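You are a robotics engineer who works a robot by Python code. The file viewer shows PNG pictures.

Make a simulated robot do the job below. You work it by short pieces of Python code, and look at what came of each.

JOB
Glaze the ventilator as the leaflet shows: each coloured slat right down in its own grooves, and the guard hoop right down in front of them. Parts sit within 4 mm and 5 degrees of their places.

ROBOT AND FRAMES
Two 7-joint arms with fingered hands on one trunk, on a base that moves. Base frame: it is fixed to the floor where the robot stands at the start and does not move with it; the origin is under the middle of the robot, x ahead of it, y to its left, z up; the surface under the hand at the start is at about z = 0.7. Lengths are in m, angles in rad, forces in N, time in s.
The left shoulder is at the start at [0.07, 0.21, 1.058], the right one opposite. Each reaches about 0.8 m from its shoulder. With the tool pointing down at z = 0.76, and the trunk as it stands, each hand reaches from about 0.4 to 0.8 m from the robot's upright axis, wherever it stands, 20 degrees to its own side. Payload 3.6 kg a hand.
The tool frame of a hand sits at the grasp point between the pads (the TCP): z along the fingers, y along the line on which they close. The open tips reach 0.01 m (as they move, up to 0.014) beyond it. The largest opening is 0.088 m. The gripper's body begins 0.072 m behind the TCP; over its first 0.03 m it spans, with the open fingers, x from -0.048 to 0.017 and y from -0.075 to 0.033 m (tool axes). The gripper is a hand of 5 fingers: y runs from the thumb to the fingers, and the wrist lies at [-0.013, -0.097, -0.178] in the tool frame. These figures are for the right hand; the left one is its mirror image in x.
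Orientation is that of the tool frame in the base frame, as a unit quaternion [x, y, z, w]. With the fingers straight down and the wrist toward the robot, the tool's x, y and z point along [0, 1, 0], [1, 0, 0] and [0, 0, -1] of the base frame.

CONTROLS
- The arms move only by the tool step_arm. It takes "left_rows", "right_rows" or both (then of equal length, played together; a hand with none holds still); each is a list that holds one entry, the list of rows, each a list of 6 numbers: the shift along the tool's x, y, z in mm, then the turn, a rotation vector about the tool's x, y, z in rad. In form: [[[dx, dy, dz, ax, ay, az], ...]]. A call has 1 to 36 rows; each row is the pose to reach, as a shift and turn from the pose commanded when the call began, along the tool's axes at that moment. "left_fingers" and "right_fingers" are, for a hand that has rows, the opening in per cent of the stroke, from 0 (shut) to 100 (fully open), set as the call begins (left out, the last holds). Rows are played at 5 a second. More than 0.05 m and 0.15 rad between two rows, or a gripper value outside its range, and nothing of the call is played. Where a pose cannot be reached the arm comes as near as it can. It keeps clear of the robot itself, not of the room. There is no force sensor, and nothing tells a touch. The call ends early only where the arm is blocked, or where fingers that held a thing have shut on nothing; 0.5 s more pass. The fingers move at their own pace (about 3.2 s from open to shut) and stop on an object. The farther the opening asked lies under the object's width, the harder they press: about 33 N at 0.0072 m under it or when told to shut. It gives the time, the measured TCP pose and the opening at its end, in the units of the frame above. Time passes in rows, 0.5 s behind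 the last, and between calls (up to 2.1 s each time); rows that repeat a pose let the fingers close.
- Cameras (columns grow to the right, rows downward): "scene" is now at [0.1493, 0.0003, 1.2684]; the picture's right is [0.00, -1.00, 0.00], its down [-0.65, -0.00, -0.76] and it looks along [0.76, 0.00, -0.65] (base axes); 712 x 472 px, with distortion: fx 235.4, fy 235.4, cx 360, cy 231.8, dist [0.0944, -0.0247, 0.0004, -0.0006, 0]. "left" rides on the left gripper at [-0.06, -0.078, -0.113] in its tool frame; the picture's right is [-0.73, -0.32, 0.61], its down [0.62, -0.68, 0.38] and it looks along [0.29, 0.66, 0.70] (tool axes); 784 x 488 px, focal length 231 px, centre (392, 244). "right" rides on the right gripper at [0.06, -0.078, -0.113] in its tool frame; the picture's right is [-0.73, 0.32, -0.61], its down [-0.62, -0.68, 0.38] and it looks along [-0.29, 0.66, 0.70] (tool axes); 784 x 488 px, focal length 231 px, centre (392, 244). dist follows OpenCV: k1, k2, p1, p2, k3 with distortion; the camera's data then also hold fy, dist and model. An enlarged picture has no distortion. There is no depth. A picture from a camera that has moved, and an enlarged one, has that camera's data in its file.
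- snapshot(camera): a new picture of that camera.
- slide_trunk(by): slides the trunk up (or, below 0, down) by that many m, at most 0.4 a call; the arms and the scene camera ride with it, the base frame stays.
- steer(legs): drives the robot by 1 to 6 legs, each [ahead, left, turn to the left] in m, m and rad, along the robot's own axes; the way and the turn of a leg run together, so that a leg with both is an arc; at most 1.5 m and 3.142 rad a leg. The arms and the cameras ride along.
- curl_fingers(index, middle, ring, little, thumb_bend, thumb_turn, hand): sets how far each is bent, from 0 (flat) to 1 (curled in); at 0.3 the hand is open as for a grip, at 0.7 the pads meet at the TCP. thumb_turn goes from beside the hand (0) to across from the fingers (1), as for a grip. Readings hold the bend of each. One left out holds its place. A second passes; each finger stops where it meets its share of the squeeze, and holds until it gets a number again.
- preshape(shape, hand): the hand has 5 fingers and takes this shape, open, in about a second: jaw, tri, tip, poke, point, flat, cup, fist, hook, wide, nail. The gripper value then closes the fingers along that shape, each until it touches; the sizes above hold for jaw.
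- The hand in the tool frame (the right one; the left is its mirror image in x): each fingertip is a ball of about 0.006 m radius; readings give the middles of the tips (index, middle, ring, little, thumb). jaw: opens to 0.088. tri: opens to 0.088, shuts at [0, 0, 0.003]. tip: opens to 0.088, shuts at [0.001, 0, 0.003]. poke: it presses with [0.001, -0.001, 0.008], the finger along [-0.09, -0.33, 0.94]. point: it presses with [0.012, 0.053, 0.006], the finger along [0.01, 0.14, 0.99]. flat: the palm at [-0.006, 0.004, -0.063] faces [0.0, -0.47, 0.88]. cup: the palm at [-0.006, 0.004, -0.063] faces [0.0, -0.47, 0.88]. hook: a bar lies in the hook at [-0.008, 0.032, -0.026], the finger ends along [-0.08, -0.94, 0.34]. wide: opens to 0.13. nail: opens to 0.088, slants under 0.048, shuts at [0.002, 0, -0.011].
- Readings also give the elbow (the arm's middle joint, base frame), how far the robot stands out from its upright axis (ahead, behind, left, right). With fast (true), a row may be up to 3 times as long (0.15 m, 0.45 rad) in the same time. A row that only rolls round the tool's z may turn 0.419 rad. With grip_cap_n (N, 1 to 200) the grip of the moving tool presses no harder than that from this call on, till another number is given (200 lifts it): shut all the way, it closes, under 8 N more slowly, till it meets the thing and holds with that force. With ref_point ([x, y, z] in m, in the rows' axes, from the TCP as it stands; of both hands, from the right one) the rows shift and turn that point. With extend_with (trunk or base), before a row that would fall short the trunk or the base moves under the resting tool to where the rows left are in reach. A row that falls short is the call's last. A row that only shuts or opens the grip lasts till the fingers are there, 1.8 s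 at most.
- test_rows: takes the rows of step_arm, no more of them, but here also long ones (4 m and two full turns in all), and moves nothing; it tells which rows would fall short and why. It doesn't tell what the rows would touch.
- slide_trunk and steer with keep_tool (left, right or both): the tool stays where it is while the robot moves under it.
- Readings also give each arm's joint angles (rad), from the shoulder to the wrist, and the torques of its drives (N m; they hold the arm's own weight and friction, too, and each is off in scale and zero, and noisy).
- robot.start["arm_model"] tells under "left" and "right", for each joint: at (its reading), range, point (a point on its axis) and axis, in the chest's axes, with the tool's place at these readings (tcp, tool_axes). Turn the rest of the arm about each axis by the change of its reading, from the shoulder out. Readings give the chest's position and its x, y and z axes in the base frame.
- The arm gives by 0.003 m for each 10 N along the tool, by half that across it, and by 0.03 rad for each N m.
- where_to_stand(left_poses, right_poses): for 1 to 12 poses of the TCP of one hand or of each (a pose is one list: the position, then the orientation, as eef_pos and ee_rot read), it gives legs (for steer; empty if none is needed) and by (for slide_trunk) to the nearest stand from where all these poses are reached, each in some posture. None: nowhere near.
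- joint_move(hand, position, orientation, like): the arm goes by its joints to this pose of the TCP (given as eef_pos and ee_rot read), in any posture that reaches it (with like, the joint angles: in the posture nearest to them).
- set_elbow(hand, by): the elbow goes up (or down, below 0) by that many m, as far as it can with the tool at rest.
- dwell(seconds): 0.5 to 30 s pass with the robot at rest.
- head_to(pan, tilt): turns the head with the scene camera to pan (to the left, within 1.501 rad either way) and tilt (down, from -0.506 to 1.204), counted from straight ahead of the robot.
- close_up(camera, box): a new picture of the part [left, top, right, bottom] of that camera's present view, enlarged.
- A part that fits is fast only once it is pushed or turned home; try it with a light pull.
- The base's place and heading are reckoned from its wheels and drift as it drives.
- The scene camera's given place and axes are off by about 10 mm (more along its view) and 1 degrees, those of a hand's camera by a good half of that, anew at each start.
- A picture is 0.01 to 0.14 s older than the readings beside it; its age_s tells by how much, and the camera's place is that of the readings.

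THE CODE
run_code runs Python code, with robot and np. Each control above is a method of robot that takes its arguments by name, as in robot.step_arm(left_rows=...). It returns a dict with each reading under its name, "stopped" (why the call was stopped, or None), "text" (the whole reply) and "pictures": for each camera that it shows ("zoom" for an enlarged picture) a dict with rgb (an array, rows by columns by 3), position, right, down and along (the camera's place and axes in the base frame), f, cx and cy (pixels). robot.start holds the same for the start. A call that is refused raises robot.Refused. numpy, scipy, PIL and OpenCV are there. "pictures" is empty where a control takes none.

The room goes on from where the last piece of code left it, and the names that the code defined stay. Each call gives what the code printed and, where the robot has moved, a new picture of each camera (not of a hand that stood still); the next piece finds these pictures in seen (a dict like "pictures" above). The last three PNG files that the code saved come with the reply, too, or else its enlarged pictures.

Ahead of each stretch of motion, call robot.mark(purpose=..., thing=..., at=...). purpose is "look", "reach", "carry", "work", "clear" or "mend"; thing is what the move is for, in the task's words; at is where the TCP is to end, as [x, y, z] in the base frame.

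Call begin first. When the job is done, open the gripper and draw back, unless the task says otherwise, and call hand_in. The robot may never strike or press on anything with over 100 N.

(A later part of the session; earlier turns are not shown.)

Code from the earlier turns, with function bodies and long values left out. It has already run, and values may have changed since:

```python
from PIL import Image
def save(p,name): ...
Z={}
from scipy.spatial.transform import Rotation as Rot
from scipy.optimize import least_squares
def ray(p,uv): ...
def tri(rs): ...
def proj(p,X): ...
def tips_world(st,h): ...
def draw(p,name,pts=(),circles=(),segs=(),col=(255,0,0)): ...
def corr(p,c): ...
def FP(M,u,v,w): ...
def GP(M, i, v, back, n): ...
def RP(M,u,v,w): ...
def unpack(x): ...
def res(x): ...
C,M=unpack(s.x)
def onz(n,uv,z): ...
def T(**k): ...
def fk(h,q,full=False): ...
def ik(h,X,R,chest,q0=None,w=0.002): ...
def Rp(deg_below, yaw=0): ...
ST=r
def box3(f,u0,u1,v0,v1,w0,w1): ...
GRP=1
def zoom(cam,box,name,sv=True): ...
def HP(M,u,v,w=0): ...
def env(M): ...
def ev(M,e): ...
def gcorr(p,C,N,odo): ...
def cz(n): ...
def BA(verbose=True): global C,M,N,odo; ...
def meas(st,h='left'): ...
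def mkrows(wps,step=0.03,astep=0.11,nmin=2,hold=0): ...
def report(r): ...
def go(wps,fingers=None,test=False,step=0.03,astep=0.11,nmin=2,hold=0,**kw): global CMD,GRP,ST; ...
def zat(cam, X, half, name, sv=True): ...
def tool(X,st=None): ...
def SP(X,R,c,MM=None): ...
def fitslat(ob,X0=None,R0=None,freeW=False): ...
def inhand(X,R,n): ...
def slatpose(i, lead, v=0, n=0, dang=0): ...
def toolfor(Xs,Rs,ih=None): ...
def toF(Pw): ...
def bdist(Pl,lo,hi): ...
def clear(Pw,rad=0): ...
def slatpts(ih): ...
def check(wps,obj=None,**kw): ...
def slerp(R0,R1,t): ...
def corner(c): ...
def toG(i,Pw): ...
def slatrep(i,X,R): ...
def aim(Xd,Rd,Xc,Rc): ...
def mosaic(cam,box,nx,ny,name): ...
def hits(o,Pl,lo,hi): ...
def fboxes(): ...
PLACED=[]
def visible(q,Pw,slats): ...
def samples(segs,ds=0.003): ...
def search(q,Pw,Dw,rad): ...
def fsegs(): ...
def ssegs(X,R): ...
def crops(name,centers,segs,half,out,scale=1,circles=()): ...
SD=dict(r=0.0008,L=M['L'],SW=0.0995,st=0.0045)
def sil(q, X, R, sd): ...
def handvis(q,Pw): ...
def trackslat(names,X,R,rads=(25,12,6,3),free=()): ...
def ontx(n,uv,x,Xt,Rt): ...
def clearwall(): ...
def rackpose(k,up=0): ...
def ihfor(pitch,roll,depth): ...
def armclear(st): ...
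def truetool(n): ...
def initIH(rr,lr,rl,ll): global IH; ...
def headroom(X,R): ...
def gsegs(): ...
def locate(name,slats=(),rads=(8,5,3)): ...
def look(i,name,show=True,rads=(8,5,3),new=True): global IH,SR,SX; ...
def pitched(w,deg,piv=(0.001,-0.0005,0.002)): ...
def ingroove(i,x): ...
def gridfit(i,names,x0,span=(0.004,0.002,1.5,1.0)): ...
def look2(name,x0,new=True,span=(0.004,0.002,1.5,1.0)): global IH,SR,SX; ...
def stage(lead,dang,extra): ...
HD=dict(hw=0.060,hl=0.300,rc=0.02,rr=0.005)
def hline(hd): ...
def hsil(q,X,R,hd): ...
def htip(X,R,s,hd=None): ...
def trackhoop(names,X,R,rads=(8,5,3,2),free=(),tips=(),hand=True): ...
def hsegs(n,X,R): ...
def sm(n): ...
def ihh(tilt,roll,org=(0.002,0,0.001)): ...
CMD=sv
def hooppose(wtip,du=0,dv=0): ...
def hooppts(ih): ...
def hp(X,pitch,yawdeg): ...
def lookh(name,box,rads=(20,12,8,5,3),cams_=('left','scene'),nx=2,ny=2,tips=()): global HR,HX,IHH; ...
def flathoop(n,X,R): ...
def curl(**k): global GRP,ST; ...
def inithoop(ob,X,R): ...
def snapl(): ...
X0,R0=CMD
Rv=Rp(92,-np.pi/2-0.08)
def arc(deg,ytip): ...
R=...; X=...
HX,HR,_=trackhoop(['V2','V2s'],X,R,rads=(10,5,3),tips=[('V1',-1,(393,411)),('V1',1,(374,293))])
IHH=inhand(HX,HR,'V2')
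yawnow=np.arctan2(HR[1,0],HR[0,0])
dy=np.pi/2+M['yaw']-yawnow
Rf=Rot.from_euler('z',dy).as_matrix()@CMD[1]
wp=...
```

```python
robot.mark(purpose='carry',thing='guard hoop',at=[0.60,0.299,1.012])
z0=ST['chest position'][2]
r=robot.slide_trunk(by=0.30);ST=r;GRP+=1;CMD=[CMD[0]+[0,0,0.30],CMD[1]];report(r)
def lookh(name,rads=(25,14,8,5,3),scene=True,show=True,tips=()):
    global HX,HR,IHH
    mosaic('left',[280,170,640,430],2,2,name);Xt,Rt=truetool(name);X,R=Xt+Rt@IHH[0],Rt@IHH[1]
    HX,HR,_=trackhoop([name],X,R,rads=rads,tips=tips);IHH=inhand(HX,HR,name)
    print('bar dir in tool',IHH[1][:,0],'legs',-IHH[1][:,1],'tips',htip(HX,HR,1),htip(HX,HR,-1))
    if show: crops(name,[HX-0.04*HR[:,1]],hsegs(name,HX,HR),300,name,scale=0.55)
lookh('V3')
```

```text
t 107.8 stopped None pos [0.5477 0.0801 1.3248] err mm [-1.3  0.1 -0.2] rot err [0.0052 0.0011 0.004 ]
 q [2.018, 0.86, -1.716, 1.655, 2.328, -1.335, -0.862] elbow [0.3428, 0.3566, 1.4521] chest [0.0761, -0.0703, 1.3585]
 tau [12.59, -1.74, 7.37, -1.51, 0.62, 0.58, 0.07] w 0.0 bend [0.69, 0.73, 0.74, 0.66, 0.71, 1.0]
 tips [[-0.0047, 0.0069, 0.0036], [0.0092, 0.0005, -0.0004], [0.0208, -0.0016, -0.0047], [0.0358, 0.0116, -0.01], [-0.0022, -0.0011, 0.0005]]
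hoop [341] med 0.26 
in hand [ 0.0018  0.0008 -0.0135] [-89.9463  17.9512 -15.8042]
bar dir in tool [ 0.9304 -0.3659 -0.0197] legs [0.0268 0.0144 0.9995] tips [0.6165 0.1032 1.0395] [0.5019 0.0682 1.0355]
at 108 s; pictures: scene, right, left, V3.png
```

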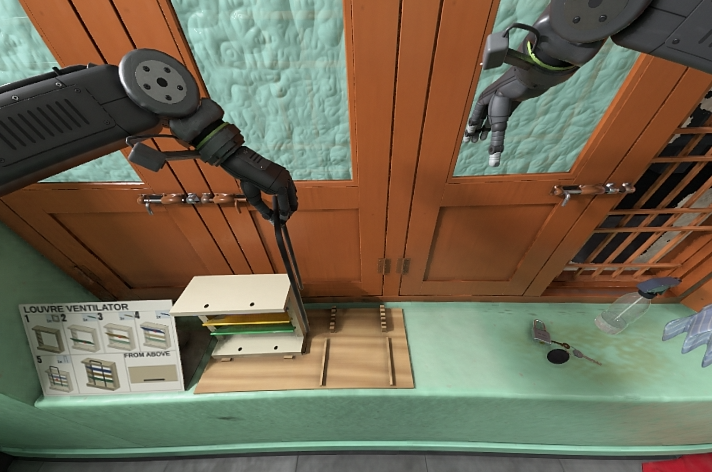

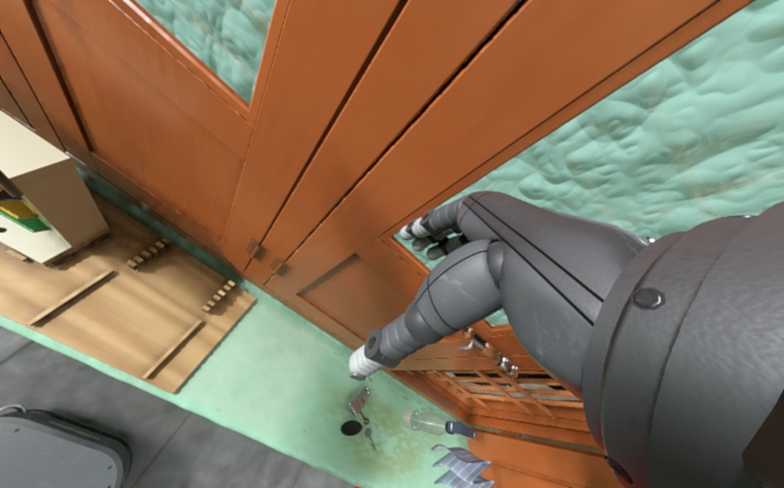

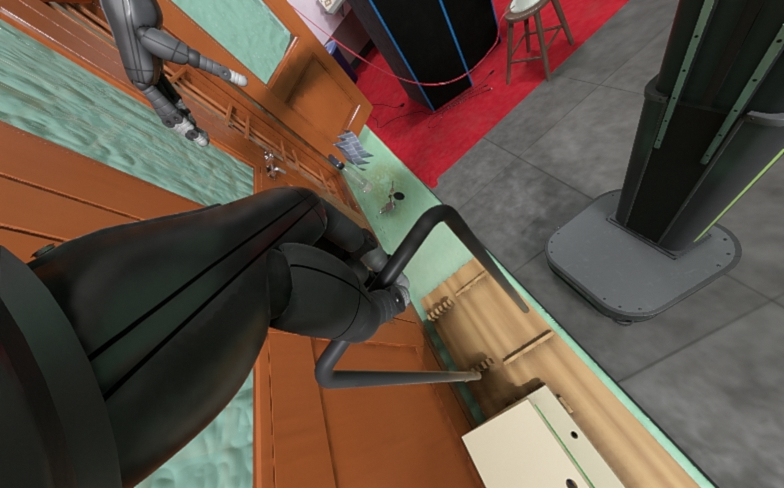

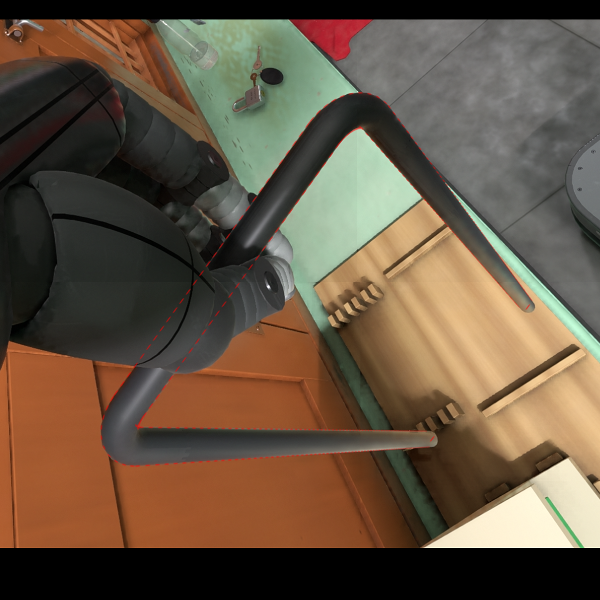

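```python
w=aim(*hooppose(M['H']+0.02),HX,HR);print(w[0])
wp=[(CMD[0]*0.5+w[0]*0.5+[0,0,0.008],slerp(CMD[1],w[1],.55)),w]
go(wp,step=0.02,astep=0.085,hold=2)
lookh('W1')
zat('left',FP(M,M['Hu'],0,M['H']),75,'W2');zat('scene',FP(M,M['Hu'],0,M['H']+0.01),60,'W3');
```

```text
[0.6004 0.2983 1.3064]
t 112.1 stopped None pos [0.5987 0.3007 1.3064] err mm [-1.7  2.4 -0. ] rot err [ 0.0018  0.0046 -0.0002]
 q [2.183, 1.286, -1.911, 1.665, 1.792, -1.166, -0.01] elbow [0.2356, 0.4247, 1.4138] chest [0.0753, -0.0682, 1.3575]
 tau [10.88, -6.94, 7.82, -0.56, 0.12, 0.75, 0.05] w 0.0 bend [0.69, 0.73, 0.74, 0.66, 0.71, 1.0]
 tips [[-0.0047, 0.0069, 0.0036], [0.0092, 0.0005, -0.0004], [0.0208, -0.0016, -0.0047], [0.0358, 0.0116, -0.01], [-0.0022, -0.0011, 0.0005]]
hoop [341] med 0.24 
in hand [ 0.0019  0.0009 -0.0136] [-89.4941  18.4953 -14.881 ]
bar dir in tool [ 0.9313 -0.3624 -0.0372] legs [0.0412 0.0035 0.9991] tips [0.6013 0.3671 1.0208] [0.5994 0.2472 1.0187]
at 112 s; pictures: scene, left, W1.png, W2.png, W3.png
```

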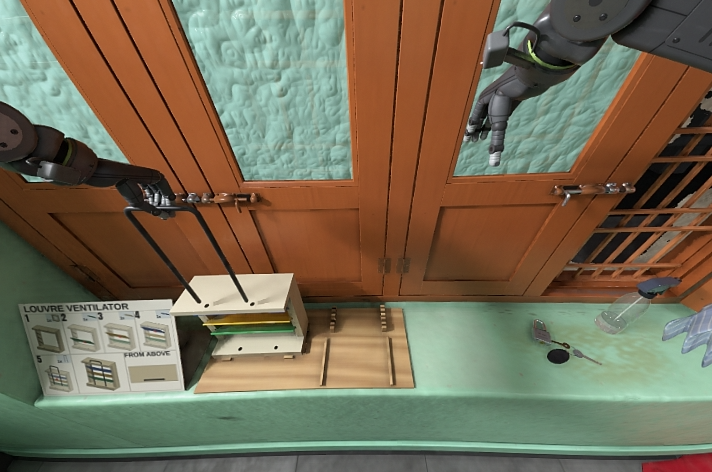

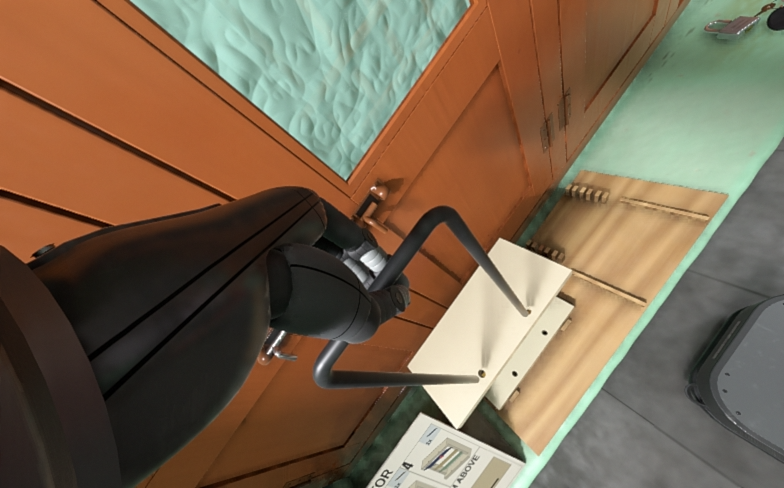

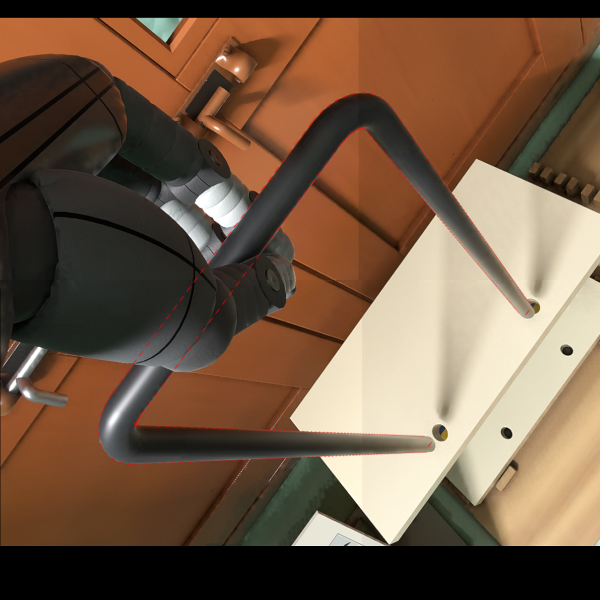

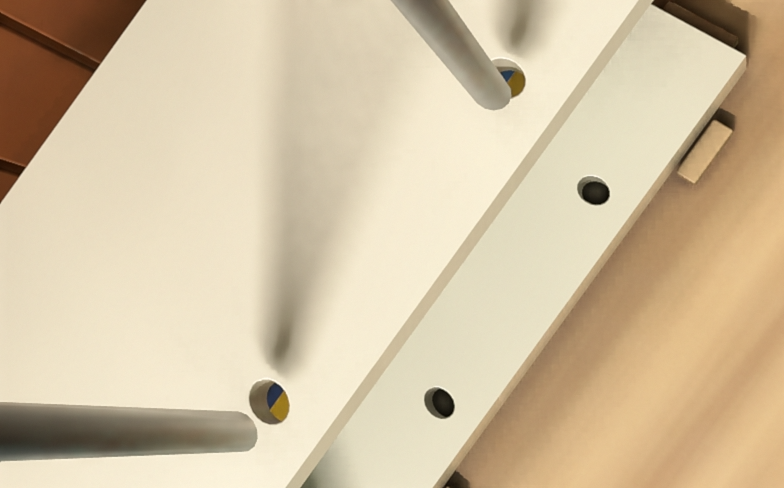

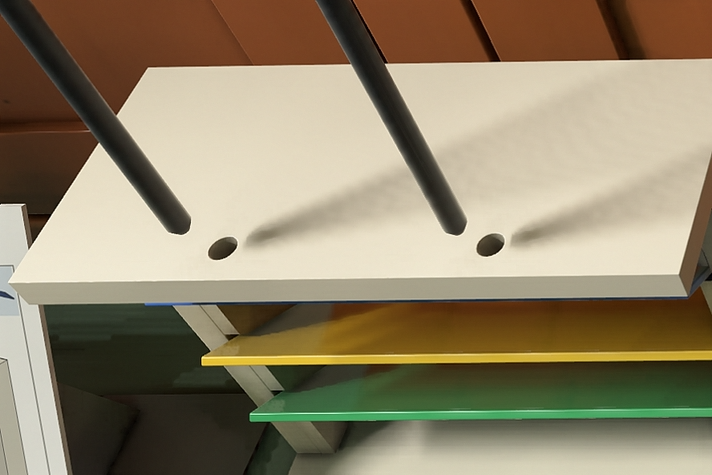

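```python
def gsegs():
    S=[]
    for w_ in (0,M['H']):
        for s in (1,-1):
            for t in np.linspace(0,2*np.pi,16,endpoint=False):
                c=FP(M,M['Hu']+0.006*np.cos(t),s*M['Hv']+0.006*np.sin(t),w_);d=np.array([-np.sin(t),np.cos(t),0]);S.append((c-0.0022*d,c+0.0022*d))
    return S
def hrep(X,R):
    for s in (1,-1):
        t=toF(htip(X,R,s));d=toF(X+R[:,1])-toF(X);h=t+d*(M['H']-0.009-t[2])/d[2];o=np.array([M['Hu'],s*M['Hv'],0])
        print('leg',s,'tip du,dv,w',np.round((t-o)*1000,1),' at top hole',np.round((h-o)[:2]*1000,1))
    print('bar',np.round((toF(X)-[M['Hu'],0,0])*1000,1))
def lookh(name,rads=(16,8,5,3),show=True):
    global HX,HR,IHH
    mosaic('left',[260,130,784,488],3,3,name);mosaic('scene',[110,190,320,370],2,3,name+'s')
    locate(name,rads=(14,8,5,3));locate(name+'s',rads=(14,8,5,3))
    Xt,Rt=truetool(name);X,R,_=trackhoop([name],Xt+Rt@IHH[0],Rt@IHH[1],rads=rads)
    HX,HR,_=trackhoop([name,name+'s'],X,R,rads=(8,5,3));IHH=inhand(HX,HR,name)
    print('bar dir in tool',IHH[1][:,0],'legs',-IHH[1][:,1],'true-cmd',Xt-CMD[0]);hrep(HX,HR)
    if show:
        for n in (name,name+'s'): crops(n,[htip(HX,HR,1),htip(HX,HR,-1)],hsegs(n,HX,HR)+gsegs()+fsegs(),130,'_'+n,scale=1.6)
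        Image.fromarray(np.hstack([np.array(Image.open('_'+n+'.png')) for n in (name,name+'s')])).save(name+'.png')
        import os
        for n in (name,name+'s'): os.remove('_'+n+'.png')
lookh('W4')
```

```text
frame W4 926 med 0.24 N [ 2.4  1.3  0.5  0.7 -1.  -0.2]
frame W4s 891 med 0.25 N [-0.1  0.1 -0.4 -1.  -0.4 -0.6]
hoop [341] med 0.25 
hoop [339, 297] med 0.5 
in hand [ 0.002   0.0008 -0.0138] [-89.5031  18.3827 -14.777 ]
bar dir in tool [ 0.9322 -0.3601 -0.0371] legs [0.0411 0.0034 0.9991] true-cmd [-0.0026  0.0016 -0.0015]
leg 1 tip du,dv,w [ -3.1   7.  282. ]  at top hole [-3.1  7.6]
leg -1 tip du,dv,w [ -3.9   7.  279.8]  at top hole [-4.   7.5]
bar [ -3.1   1.7 581.8]
at 112 s; pictures: W4.png
```

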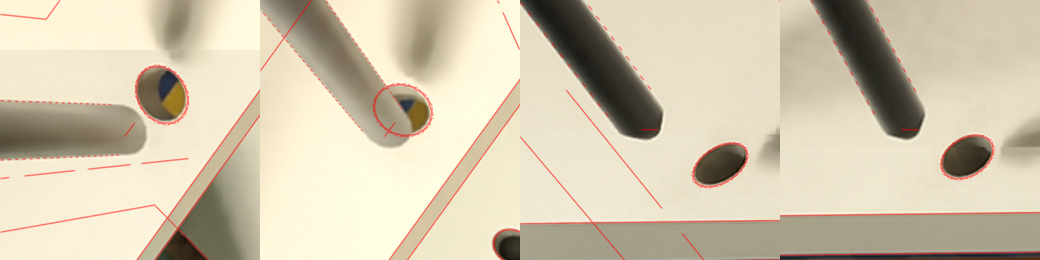

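```python
def tipaim(wt,du=0,dv=0):
    a,b=htip(HX,HR,1),htip(HX,HR,-1);c=(a+b)/2
    D=Rot.from_euler('z',np.pi/2+M['yaw']-np.arctan2(a[1]-b[1],a[0]-b[0])).as_matrix()
    return FP(M,M['Hu']+du,dv,wt)+D@(CMD[0]-c),D@CMD[1]
go([tipaim(M['H']+0.006)],step=0.004)
lookh('W5')
```

```text
t 113.9 stopped None pos [0.6025 0.2915 1.2951] err mm [-1.3  0.3  1.8] rot err [-0.0009 -0.002   0.0014]
 q [2.155, 1.281, -1.918, 1.691, 1.766, -1.124, 0.026] elbow [0.2383, 0.4269, 1.4109] chest [0.0754, -0.0684, 1.3575]
 tau [10.14, -5.7, 8.0, -1.17, 0.17, 0.86, -0.01] w 0.0 bend [0.69, 0.73, 0.74, 0.66, 0.71, 1.0]
 tips [[-0.0047, 0.0069, 0.0036], [0.0092, 0.0005, -0.0004], [0.0208, -0.0016, -0.0047], [0.0358, 0.0116, -0.01], [-0.0022, -0.0011, 0.0005]]
frame W5 914 med 0.24 N [ 1.9  0.1  0.6 -0.4 -1.  -2.1]
frame W5s 883 med 0.25 N [-0.1  0.1 -0.5 -1.  -0.5 -0.7]
hoop [341] med 0.25 
hoop [339, 294] med 0.49 
in hand [ 0.002   0.0008 -0.0138] [-89.2949  18.1348 -14.9395]
bar dir in tool [ 0.9326 -0.3593 -0.0334] legs [0.036  0.0006 0.9994] true-cmd [-0.002  -0.     -0.0006]
leg 1 tip du,dv,w [  0.8  -3.3 269.4]  at top hole [ 0.8 -3.1]
leg -1 tip du,dv,w [  0.6  -3.3 268. ]  at top hole [ 0.6 -3.2]
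bar [  1.1  -6.8 569.6]
at 114 s; pictures: scene, left, W5.png
```

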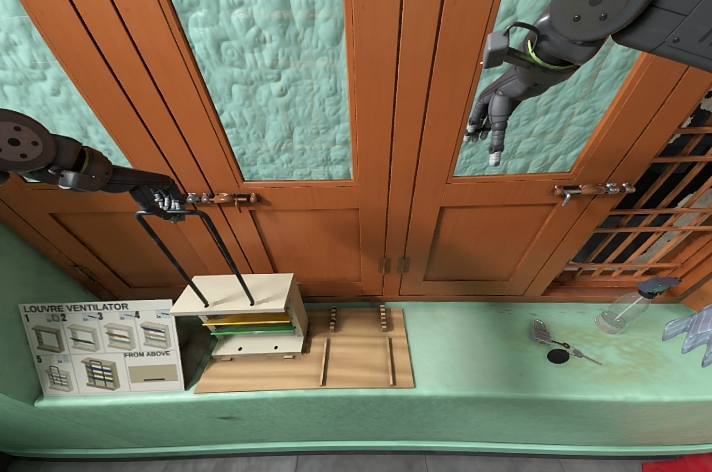

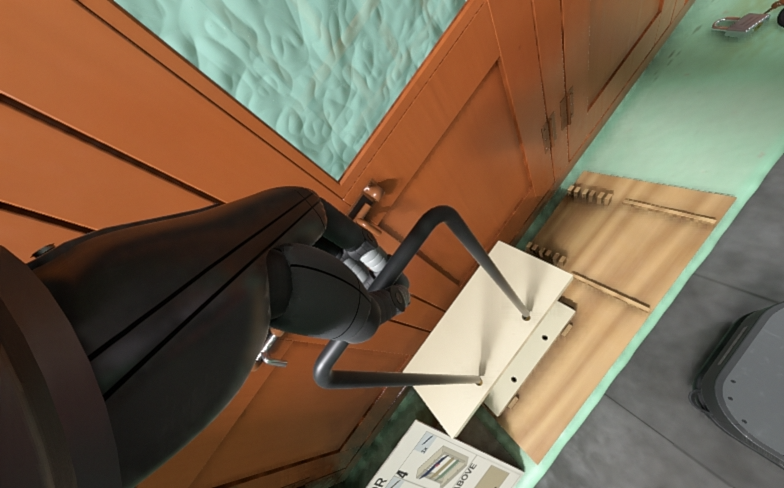

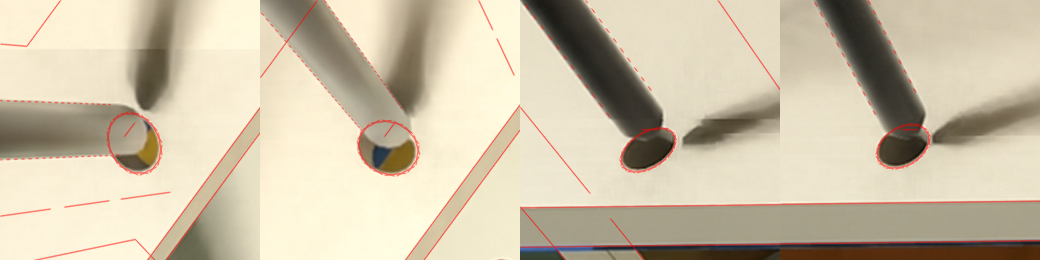

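```python
go([tipaim(M['H']+0.004,0,-0.0011),tipaim(M['H']-0.004,0,-0.0008),tipaim(M['H']-0.028,0,0.0003)],step=0.0045)
lookh('W6')
```

```text
t 116.3 stopped None pos [0.6007 0.2943 1.2586] err mm [-2.5 -0.5  0.2] rot err [-0.0009 -0.002   0.0003]
 q [2.091, 1.318, -1.934, 1.728, 1.728, -1.049, 0.023] elbow [0.2346, 0.4282, 1.3991] chest [0.0753, -0.0683, 1.3575]
 tau [9.99, -5.04, 7.91, -0.54, 0.09, 0.89, -0.02] w 0.0 bend [0.69, 0.73, 0.74, 0.66, 0.71, 1.0]
 tips [[-0.0047, 0.0069, 0.0036], [0.0092, 0.0005, -0.0004], [0.0208, -0.0016, -0.0047], [0.0358, 0.0116, -0.01], [-0.0022, -0.0011, 0.0005]]
frame W6 995 med 0.25 N [ 2.3 -0.   0.4 -1.  -0.9 -1.3]
frame W6s 878 med 0.25 N [-0.2  0.2 -0.6 -0.9 -0.3 -0.7]
hoop [323] med 0.25 
hoop [322, 273] med 0.48 
in hand [ 0.002   0.0009 -0.0137] [-89.4017  18.2467 -14.8743]
bar dir in tool [ 0.9324 -0.3598 -0.035 ] legs [0.0383 0.0021 0.9993] true-cmd [-0.003  -0.0003 -0.    ]
leg 1 tip du,dv,w [ -0.3   0.4 235.1]  at top hole [-0.3  0.2]
leg -1 tip du,dv,w [ -0.3   0.3 233.5]  at top hole [-0.3  0.1]
bar [ -0.6  -3.5 535.2]
at 116 s; pictures: scene, left, W6.png
```

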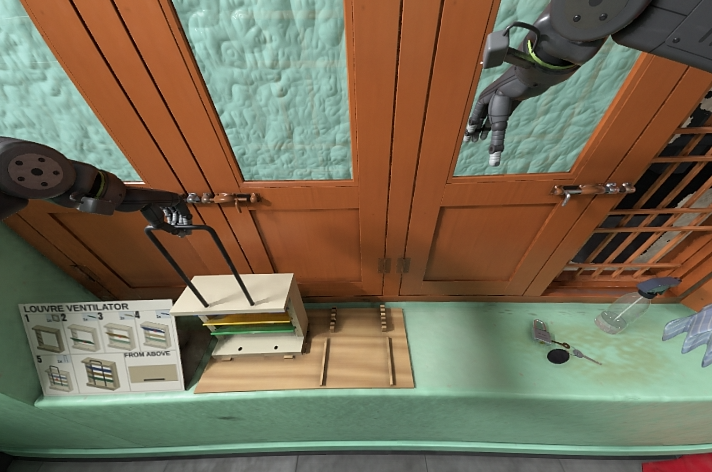

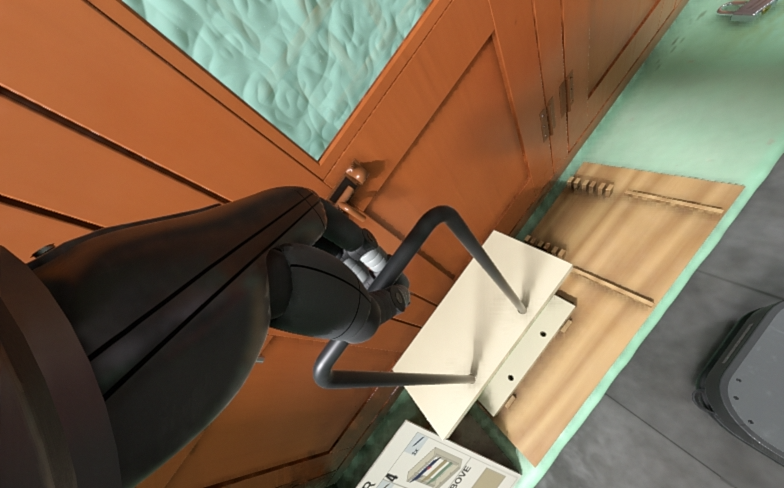

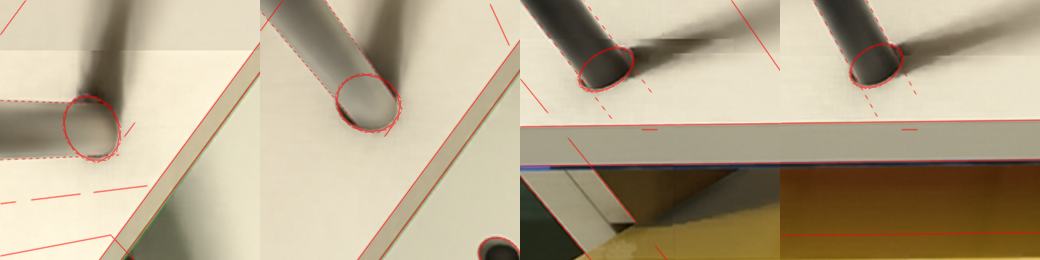

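```python
wp=[aim(*hooppose(wt),HX,HR) for wt in (0.17,0.015)]
go(wp,step=0.018);armclear(ST)
lookh('W7')
```

```text
t 119.8 stopped None pos [0.6001 0.2987 1.0415] err mm [-3.7  0.5  2.3] rot err [-0.0001  0.0007  0.0004]
 q [1.684, 1.248, -2.147, 1.649, 1.623, -0.456, -0.016] elbow [0.2635, 0.4232, 1.3532] chest [0.0755, -0.0697, 1.3548]
 tau [10.44, -0.78, 7.2, -0.14, 0.11, 0.87, -0.02] w 0.0 bend [0.69, 0.73, 0.74, 0.66, 0.71, 1.0]
 tips [[-0.0047, 0.0069, 0.0036], [0.0092, 0.0005, -0.0004], [0.0208, -0.0016, -0.0047], [0.0358, 0.0116, -0.01], [-0.0022, -0.0011, 0.0005]]
forearm axis clearance {'top': 0.235, 'bot': 0.49, 'pl': 0.265, 'pr': 0.309, 'wall': 0.256, 'table': 0.489, 'leaf': 0.323}
frame W7 1009 med 0.25 N [ 1.1  1.3 -0.7 -0.3 -0.5 -2.3]
frame W7s 682 med 0.25 N [-0.4 -0.  -1.  -0.9  0.  -0.8]
hoop [285] med 0.27 
hoop [285, 241] med 0.5 
in hand [ 0.0019  0.001  -0.0136] [-90.0663  18.5233 -14.5055]
bar dir in tool [ 0.9327 -0.3585 -0.0398] legs [0.0473 0.0121 0.9988] true-cmd [-0.0041  0.0004  0.0015]
leg 1 tip du,dv,w [ 2.5  2.4 16.8]  at top hole [-0.2  0.9]
leg -1 tip du,dv,w [ 2.3  2.3 16. ]  at top hole [-0.4  0.8]
bar [ -1.    0.5 317.3]
at 120 s; pictures: scene, left, W7.png
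```

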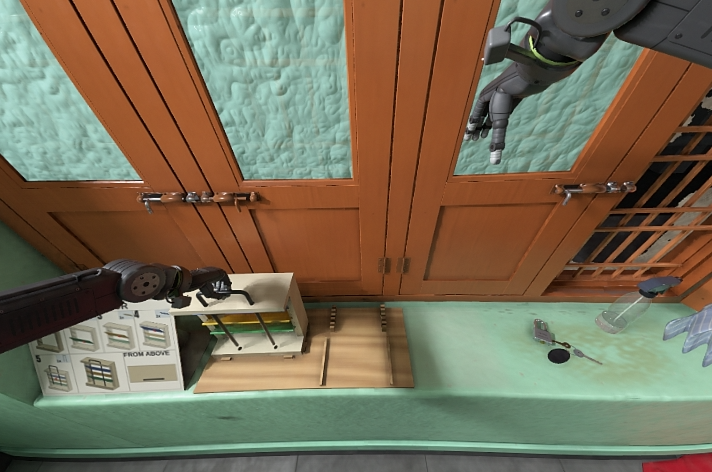

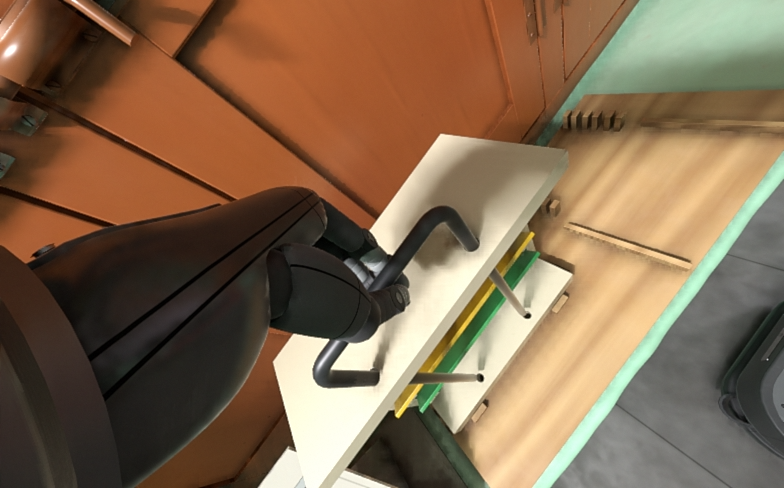

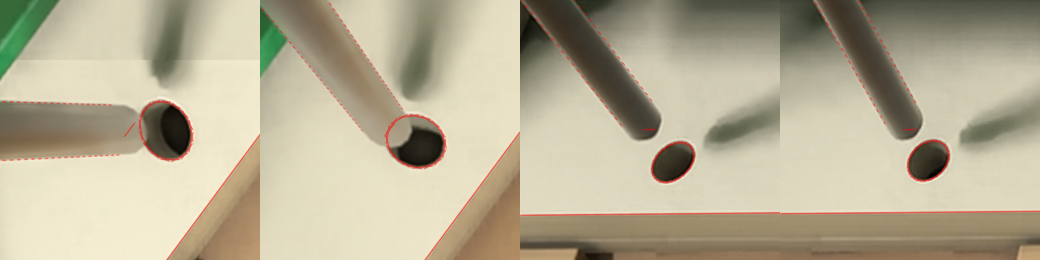

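```python
def baraim(wt,du,dv,rx=0,ry=0):
    D=Rot.from_rotvec(np.radians([rx,ry,0])).as_matrix();return hooppose(wt,du,dv)[0]+D@(CMD[0]-HX),D@CMD[1]
go([baraim(0.0045,0.0,0.0002,rx=-1.0,ry=0.35)],step=0.004,astep=0.008)
lookh('W8')
```

```text
t 121.2 stopped None pos [0.6017 0.2984 1.028 ] err mm [-3.   0.8  0.6] rot err [-0.0038 -0.0028 -0.0011]
 q [1.634, 1.227, -2.133, 1.609, 1.689, -0.422, -0.075] elbow [0.268, 0.4214, 1.3481] chest [0.0754, -0.0697, 1.3547]
 tau [10.92, -1.24, 7.25, -0.38, 0.22, 0.93, -0.01] w 0.0 bend [0.69, 0.73, 0.74, 0.66, 0.71, 1.0]
 tips [[-0.0047, 0.0069, 0.0036], [0.0092, 0.0005, -0.0004], [0.0208, -0.0016, -0.0047], [0.0358, 0.0116, -0.01], [-0.0022, -0.0011, 0.0005]]
frame W8 931 med 0.26 N [ 1.2  0.4 -0.1 -0.1  0.2  0.8]
frame W8s 653 med 0.25 N [-0.4  0.1 -0.9 -0.9  0.  -0.8]
hoop [289] med 0.25 
hoop [288, 247] med 0.48 
in hand [ 0.0019  0.0011 -0.0136] [-88.8861  18.7558 -13.5807]
bar dir in tool [ 0.9344 -0.3518 -0.0564] legs [ 0.0562 -0.0107  0.9984] true-cmd [-0.0029 -0.0001  0.0004]
leg 1 tip du,dv,w [-1.4  0.4  3.6]  at top hole [ 1.2 -0.1]
leg -1 tip du,dv,w [-2.4  0.4  3.3]  at top hole [ 0.2 -0.2]
bar [  1.2  -0.3 304.4]
at 121 s; pictures: scene, left, W8.png
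```

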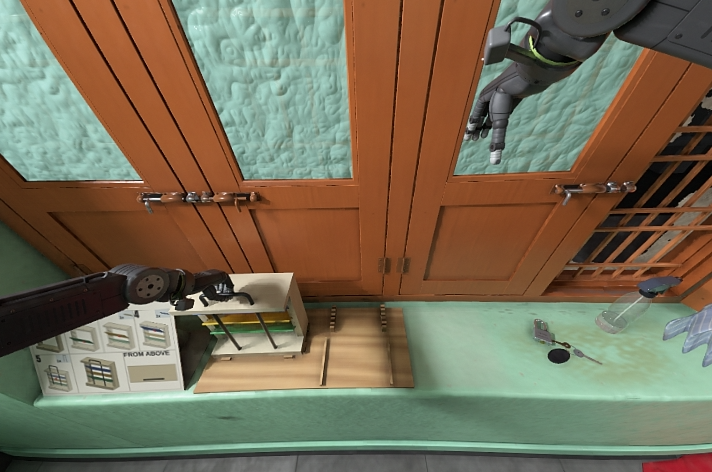

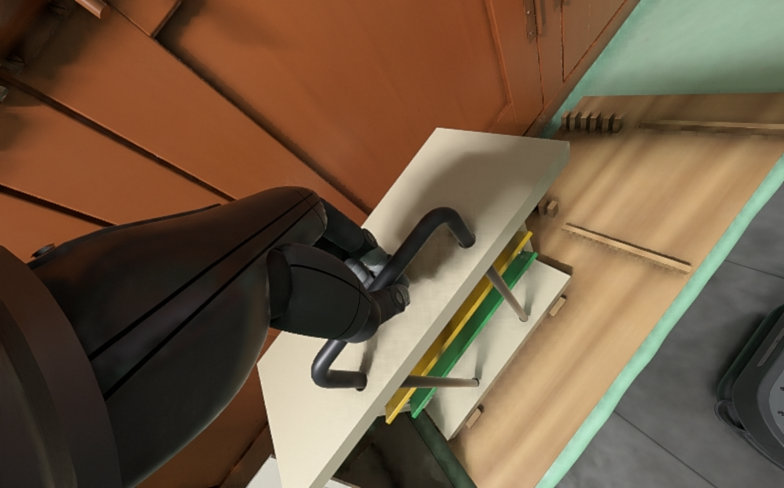

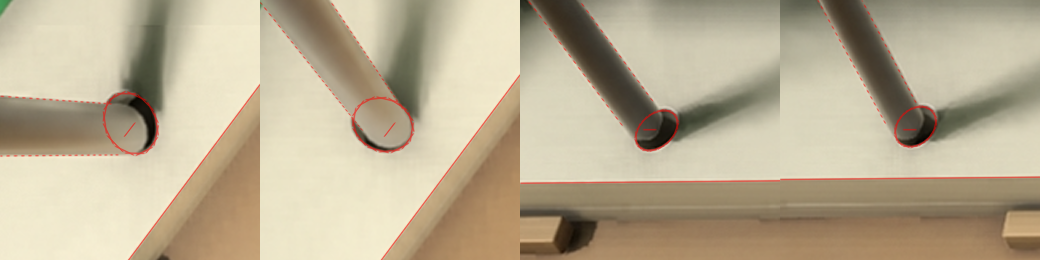

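```python
w=(CMD[0]+[-0.0007,0,-0.0172],CMD[1])
robot.mark(purpose='carry',thing='guard hoop',at=[float(v) for v in w[0]])
go([(CMD[0]+[-0.0005,0,-0.003],CMD[1]),w],step=0.003)
lookh('W9')
```

```text
t 123.3 stopped None pos [0.6023 0.2974 1.0119] err mm [-1.7 -0.2  1.7] rot err [-0.0038 -0.0028 -0.0011]
 q [1.588, 1.21, -2.129, 1.583, 1.702, -0.382, -0.093] elbow [0.2745, 0.4175, 1.3413] chest [0.0754, -0.0697, 1.3547]
 tau [10.84, -0.65, 7.11, -0.29, 0.19, 0.9, -0.01] w 0.0 bend [0.69, 0.73, 0.74, 0.66, 0.71, 1.0]
 tips [[-0.0047, 0.0069, 0.0036], [0.0092, 0.0005, -0.0004], [0.0208, -0.0016, -0.0047], [0.0358, 0.0116, -0.01], [-0.0022, -0.0011, 0.0005]]
frame W9 888 med 0.26 N [ 1.4  1.  -0.1  0.7 -0.1 -2.1]
frame W9s 633 med 0.25 N [-0.3  0.2 -1.  -0.6 -0.1 -0.6]
hoop [289] med 0.26 
hoop [286, 242] med 0.48 
in hand [ 0.002   0.0011 -0.0136] [-89.3911  18.6041 -13.6025]
bar dir in tool [ 0.9352 -0.3503 -0.0529] legs [ 0.0558 -0.0019  0.9984] true-cmd [-0.0033  0.0001  0.0015]
leg 1 tip du,dv,w [  0.1  -0.3 -12.7]  at top hole [ 0.7 -0.1]
leg -1 tip du,dv,w [ -1.1  -0.4 -12.6]  at top hole [-0.5 -0.1]
bar [  0.2  -0.1 288.3]
at 123 s; pictures: scene, left, W9.png
```

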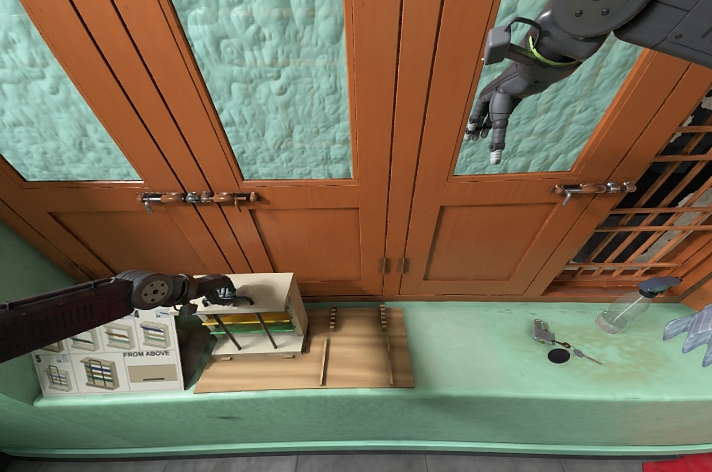

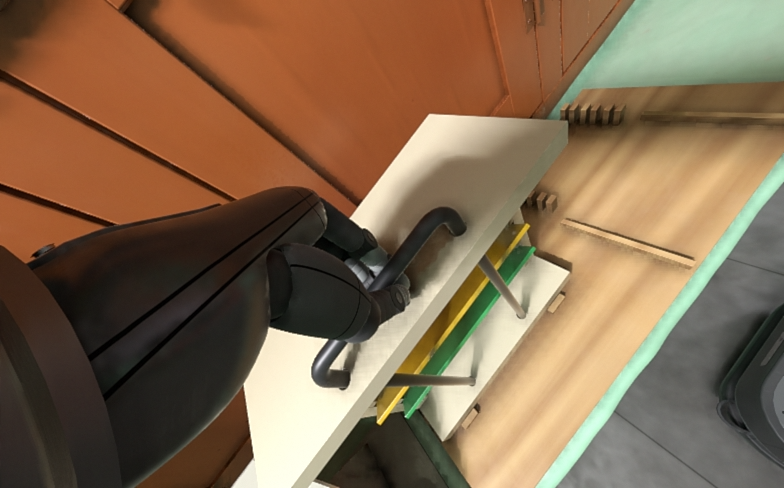

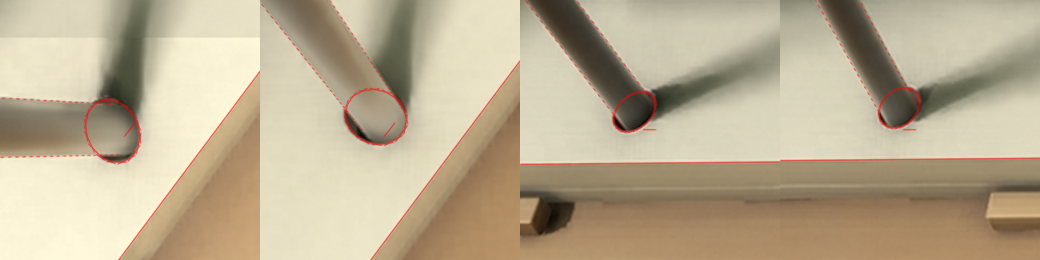

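```python
robot.mark(purpose='clear',thing='guard hoop',at=[0.50,0.28,1.15])
go([(CMD[0],CMD[1])],fingers=36,nmin=1)
Xt,Rt=truetool('W9');Xs,Rs=hooppose(-0.017);IHH=(Rt.T@(Xs-Xt),Rt.T@Rs)
lookh('X1')
crops('X1',[HX],hsegs('X1',HX,HR),250,'X2',scale=0.6)
```

```text
t 124.8 stopped None pos [0.6019 0.2974 1.0117] err mm [-2.1 -0.2  1.5] rot err [-0.0038 -0.0028 -0.0011]
 q [1.587, 1.21, -2.129, 1.583, 1.702, -0.38, -0.094] elbow [0.2719, 0.4174, 1.342] chest [0.0749, -0.0676, 1.3556]
 tau [9.59, 0.09, 5.31, 0.06, 0.06, 0.47, 0.03] w 0.0317 bend [0.56, 0.56, 0.56, 0.56, 0.56, 1.0]
 tips [[-0.0049, 0.0208, 0.0026], [0.0097, 0.0206, 0.0027], [0.0231, 0.0212, 0.0004], [0.0361, 0.0235, -0.0102], [-0.0007, -0.0227, 0.0018]]
frame X1 860 med 0.27 N [ 1.1  1.4 -0.6 -0.1 -1.4 -0.7]
frame X1s 632 med 0.25 N [-0.1  0.1 -0.8 -0.8 -0.3 -0.8]
hoop [278] med 0.25 
hoop [277, 239] med 0.48 
in hand [ 0.0023  0.0006 -0.0096] [-89.7593  19.1816 -13.7401]
bar dir in tool [ 0.9322 -0.3576 -0.0562] legs [0.0618 0.0042 0.9981] true-cmd [-0.0036  0.0001  0.0013]
leg 1 tip du,dv,w [  1.5   1.1 -16.7]  at top hole [-0.2  0.4]
leg -1 tip du,dv,w [  1.2   1.  -17. ]  at top hole [-0.5  0.3]
bar [ -0.5   0.2 284.1]
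at 125 s; pictures: scene, left, X1.png, X2.png
```

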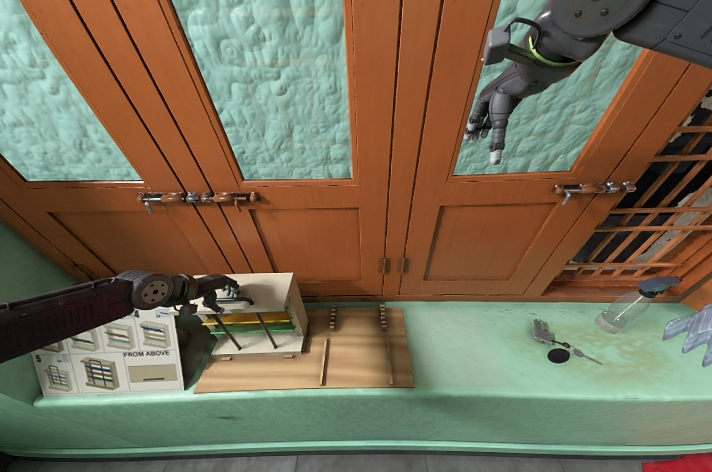

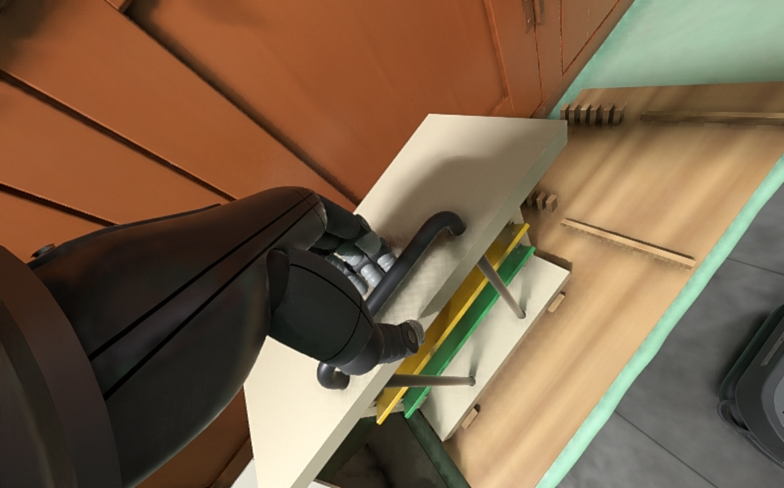

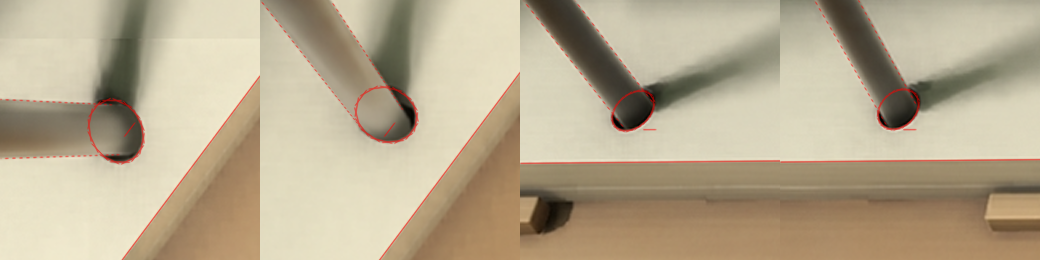

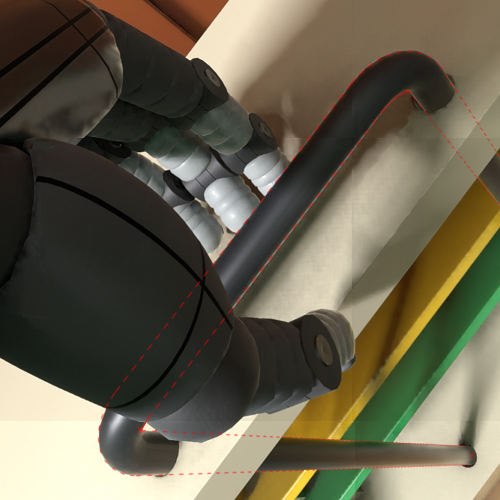

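```python
robot.mark(purpose='clear',thing='guard hoop',at=[0.46,0.30,1.11])
go([(CMD[0]+[0,0,0.045],CMD[1]),([0.55,0.30,1.095],CMD[1]),([0.46,0.30,1.11],CMD[1])],fingers=100,step=0.02)
mosaic('left',[260,60,784,488],3,3,'Y1');mosaic('scene',[150,260,320,370],2,2,'Y1s')
locate('Y1',rads=(14,8,5,3));locate('Y1s',rads=(14,8,5,3))
keep=list(PLACED)
for i in range(3):
    PLACED[:]=[p for j,p in enumerate(keep) if j!=i]
    q=cz('Y1');X,R=slatpose(i,0,n=-0.0005)
    for rad in (8,4,3):
        Pw,Dw,v=sil(q,X,R,SD);idx=np.where(v&visible(q,Pw,[(a,b,0.002) for a,b in PLACED]))[0];e,nn,ok=search(q,Pw[idx],Dw[idx],rad)
        s=least_squares(lambda x:((proj(q,Pw[idx][ok]+x[0]*R[:,0]+x[1]*R[:,2])-e[ok])*nn[ok]).sum(1)/0.7,np.zeros(2),loss='cauchy',x_scale=0.001);X=X+s.x[0]*R[:,0]+s.x[1]*R[:,2]
    print(i,ok.sum(),'v, distance from groove end, n (mm)',np.round(toG(i,SP(X,R,(0,0,1)))*1000,1))
PLACED[:]=keep
zat('left',FP(M,0.02,0,0.16),150,'Y2');zat('scene',FP(M,0.02,0,0.14),85,'Y3')
segs=[]
for i in range(3): segs+=ssegs(*slatpose(i,0,n=-0.0005))
crops('Y1',[GP(M,i,-M['L'],0.1,0) for i in range(3)],segs,150,'Y4',scale=2)
```

```text
t 128.5 stopped None pos [0.459  0.3015 1.1104] err mm [-1.   1.5  0.4] rot err [-0.0038 -0.0028 -0.0011]
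 q [1.749, 1.806, -1.957, 2.19, 1.456, -0.773, 0.023] elbow [0.0995, 0.4467, 1.3366] chest [0.0741, -0.0694, 1.3538]
 tau [2.82, -2.4, 5.15, 0.71, 0.13, 0.57, -0.04] w 0.0826 bend [0.31, 0.3, 0.29, 0.3, 0.33, 0.97]
 tips [[-0.0047, 0.0493, 0.0025], [0.0092, 0.0502, 0.0035], [0.0229, 0.0507, 0.0011], [0.0369, 0.0484, -0.0154], [-0.0001, -0.0495, 0.0008]]
frame Y1 898 med 0.23 N [ 1.  -0.2  0.2 -2.1 -0.7 -1.1]
frame Y1s 806 med 0.26 N [ 0.2  0.2 -0.3 -0.5 -1.  -1.2]
0 66 v, distance from groove end, n (mm) [ 0.1 -0.5 -0.5]
1 87 v, distance from groove end, n (mm) [ 0.7  0.  -0.5]
2 46 v, distance from groove end, n (mm) [ 3.   3.4 -0.5]
at 128 s; pictures: scene, left, Y2.png, Y3.png, Y4.png
```

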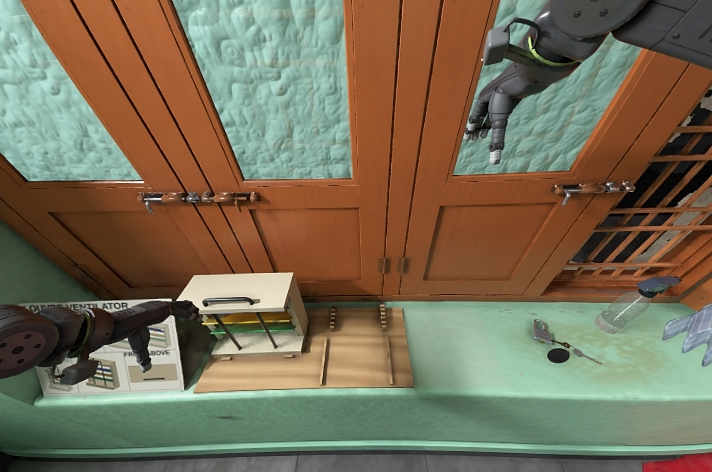

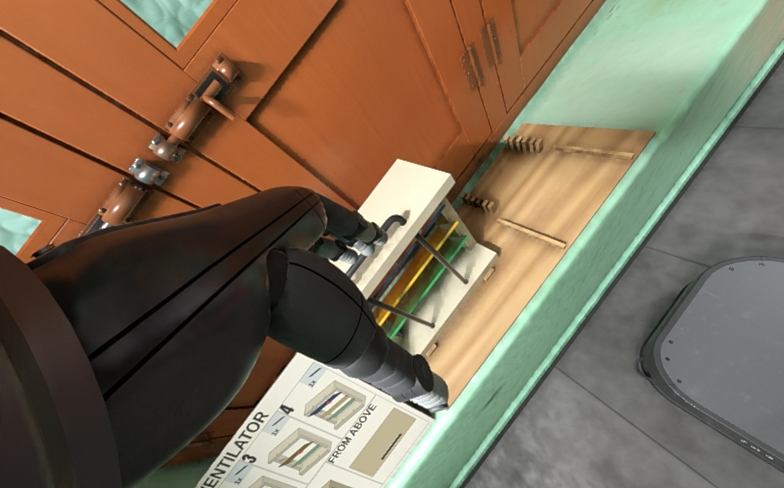

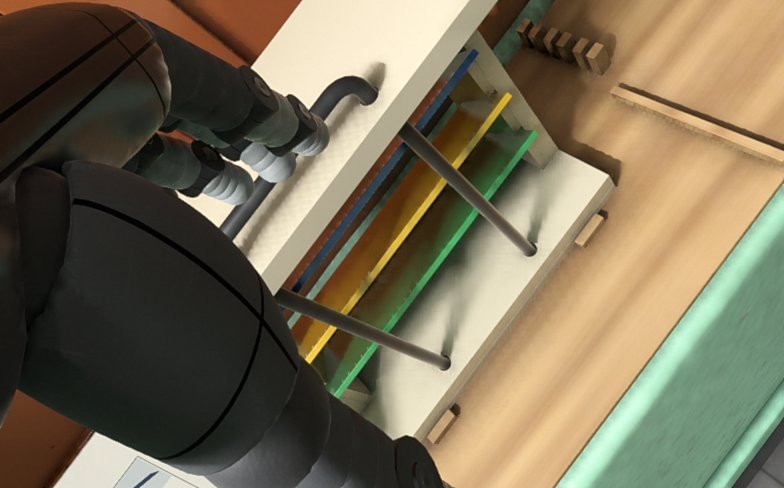

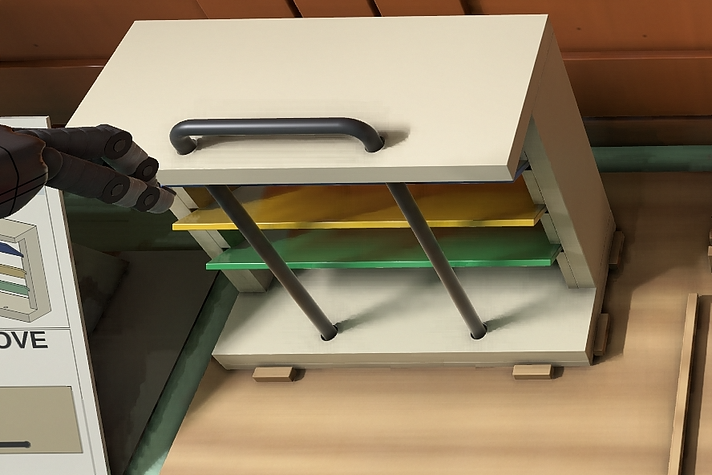

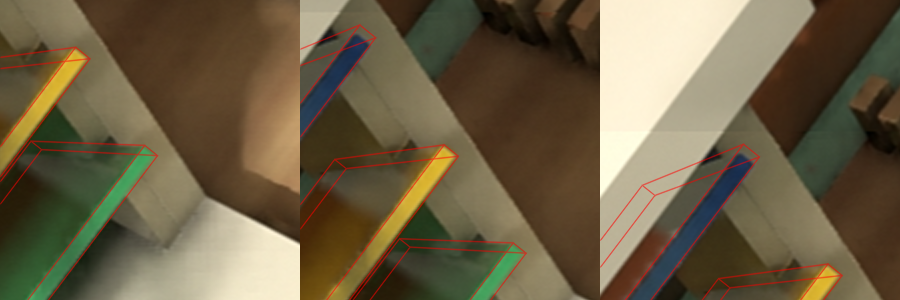

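```python
c=GP(M,1.3,-M['L'],0.1,0)
for cam,half,n in (('scene',26,'Z1'),('left',36,'Z2'),('right',50,'Z3')):
    zat(cam,c,half,n);draw(cz(n),n,pts=[GP(M,i,-M['L'],0.1,s*0.0025-0.0005) for i in range(3) for s in (1,-1)])
```

```text
at 128 s; pictures: Z1.png, Z2.png, Z3.png
```

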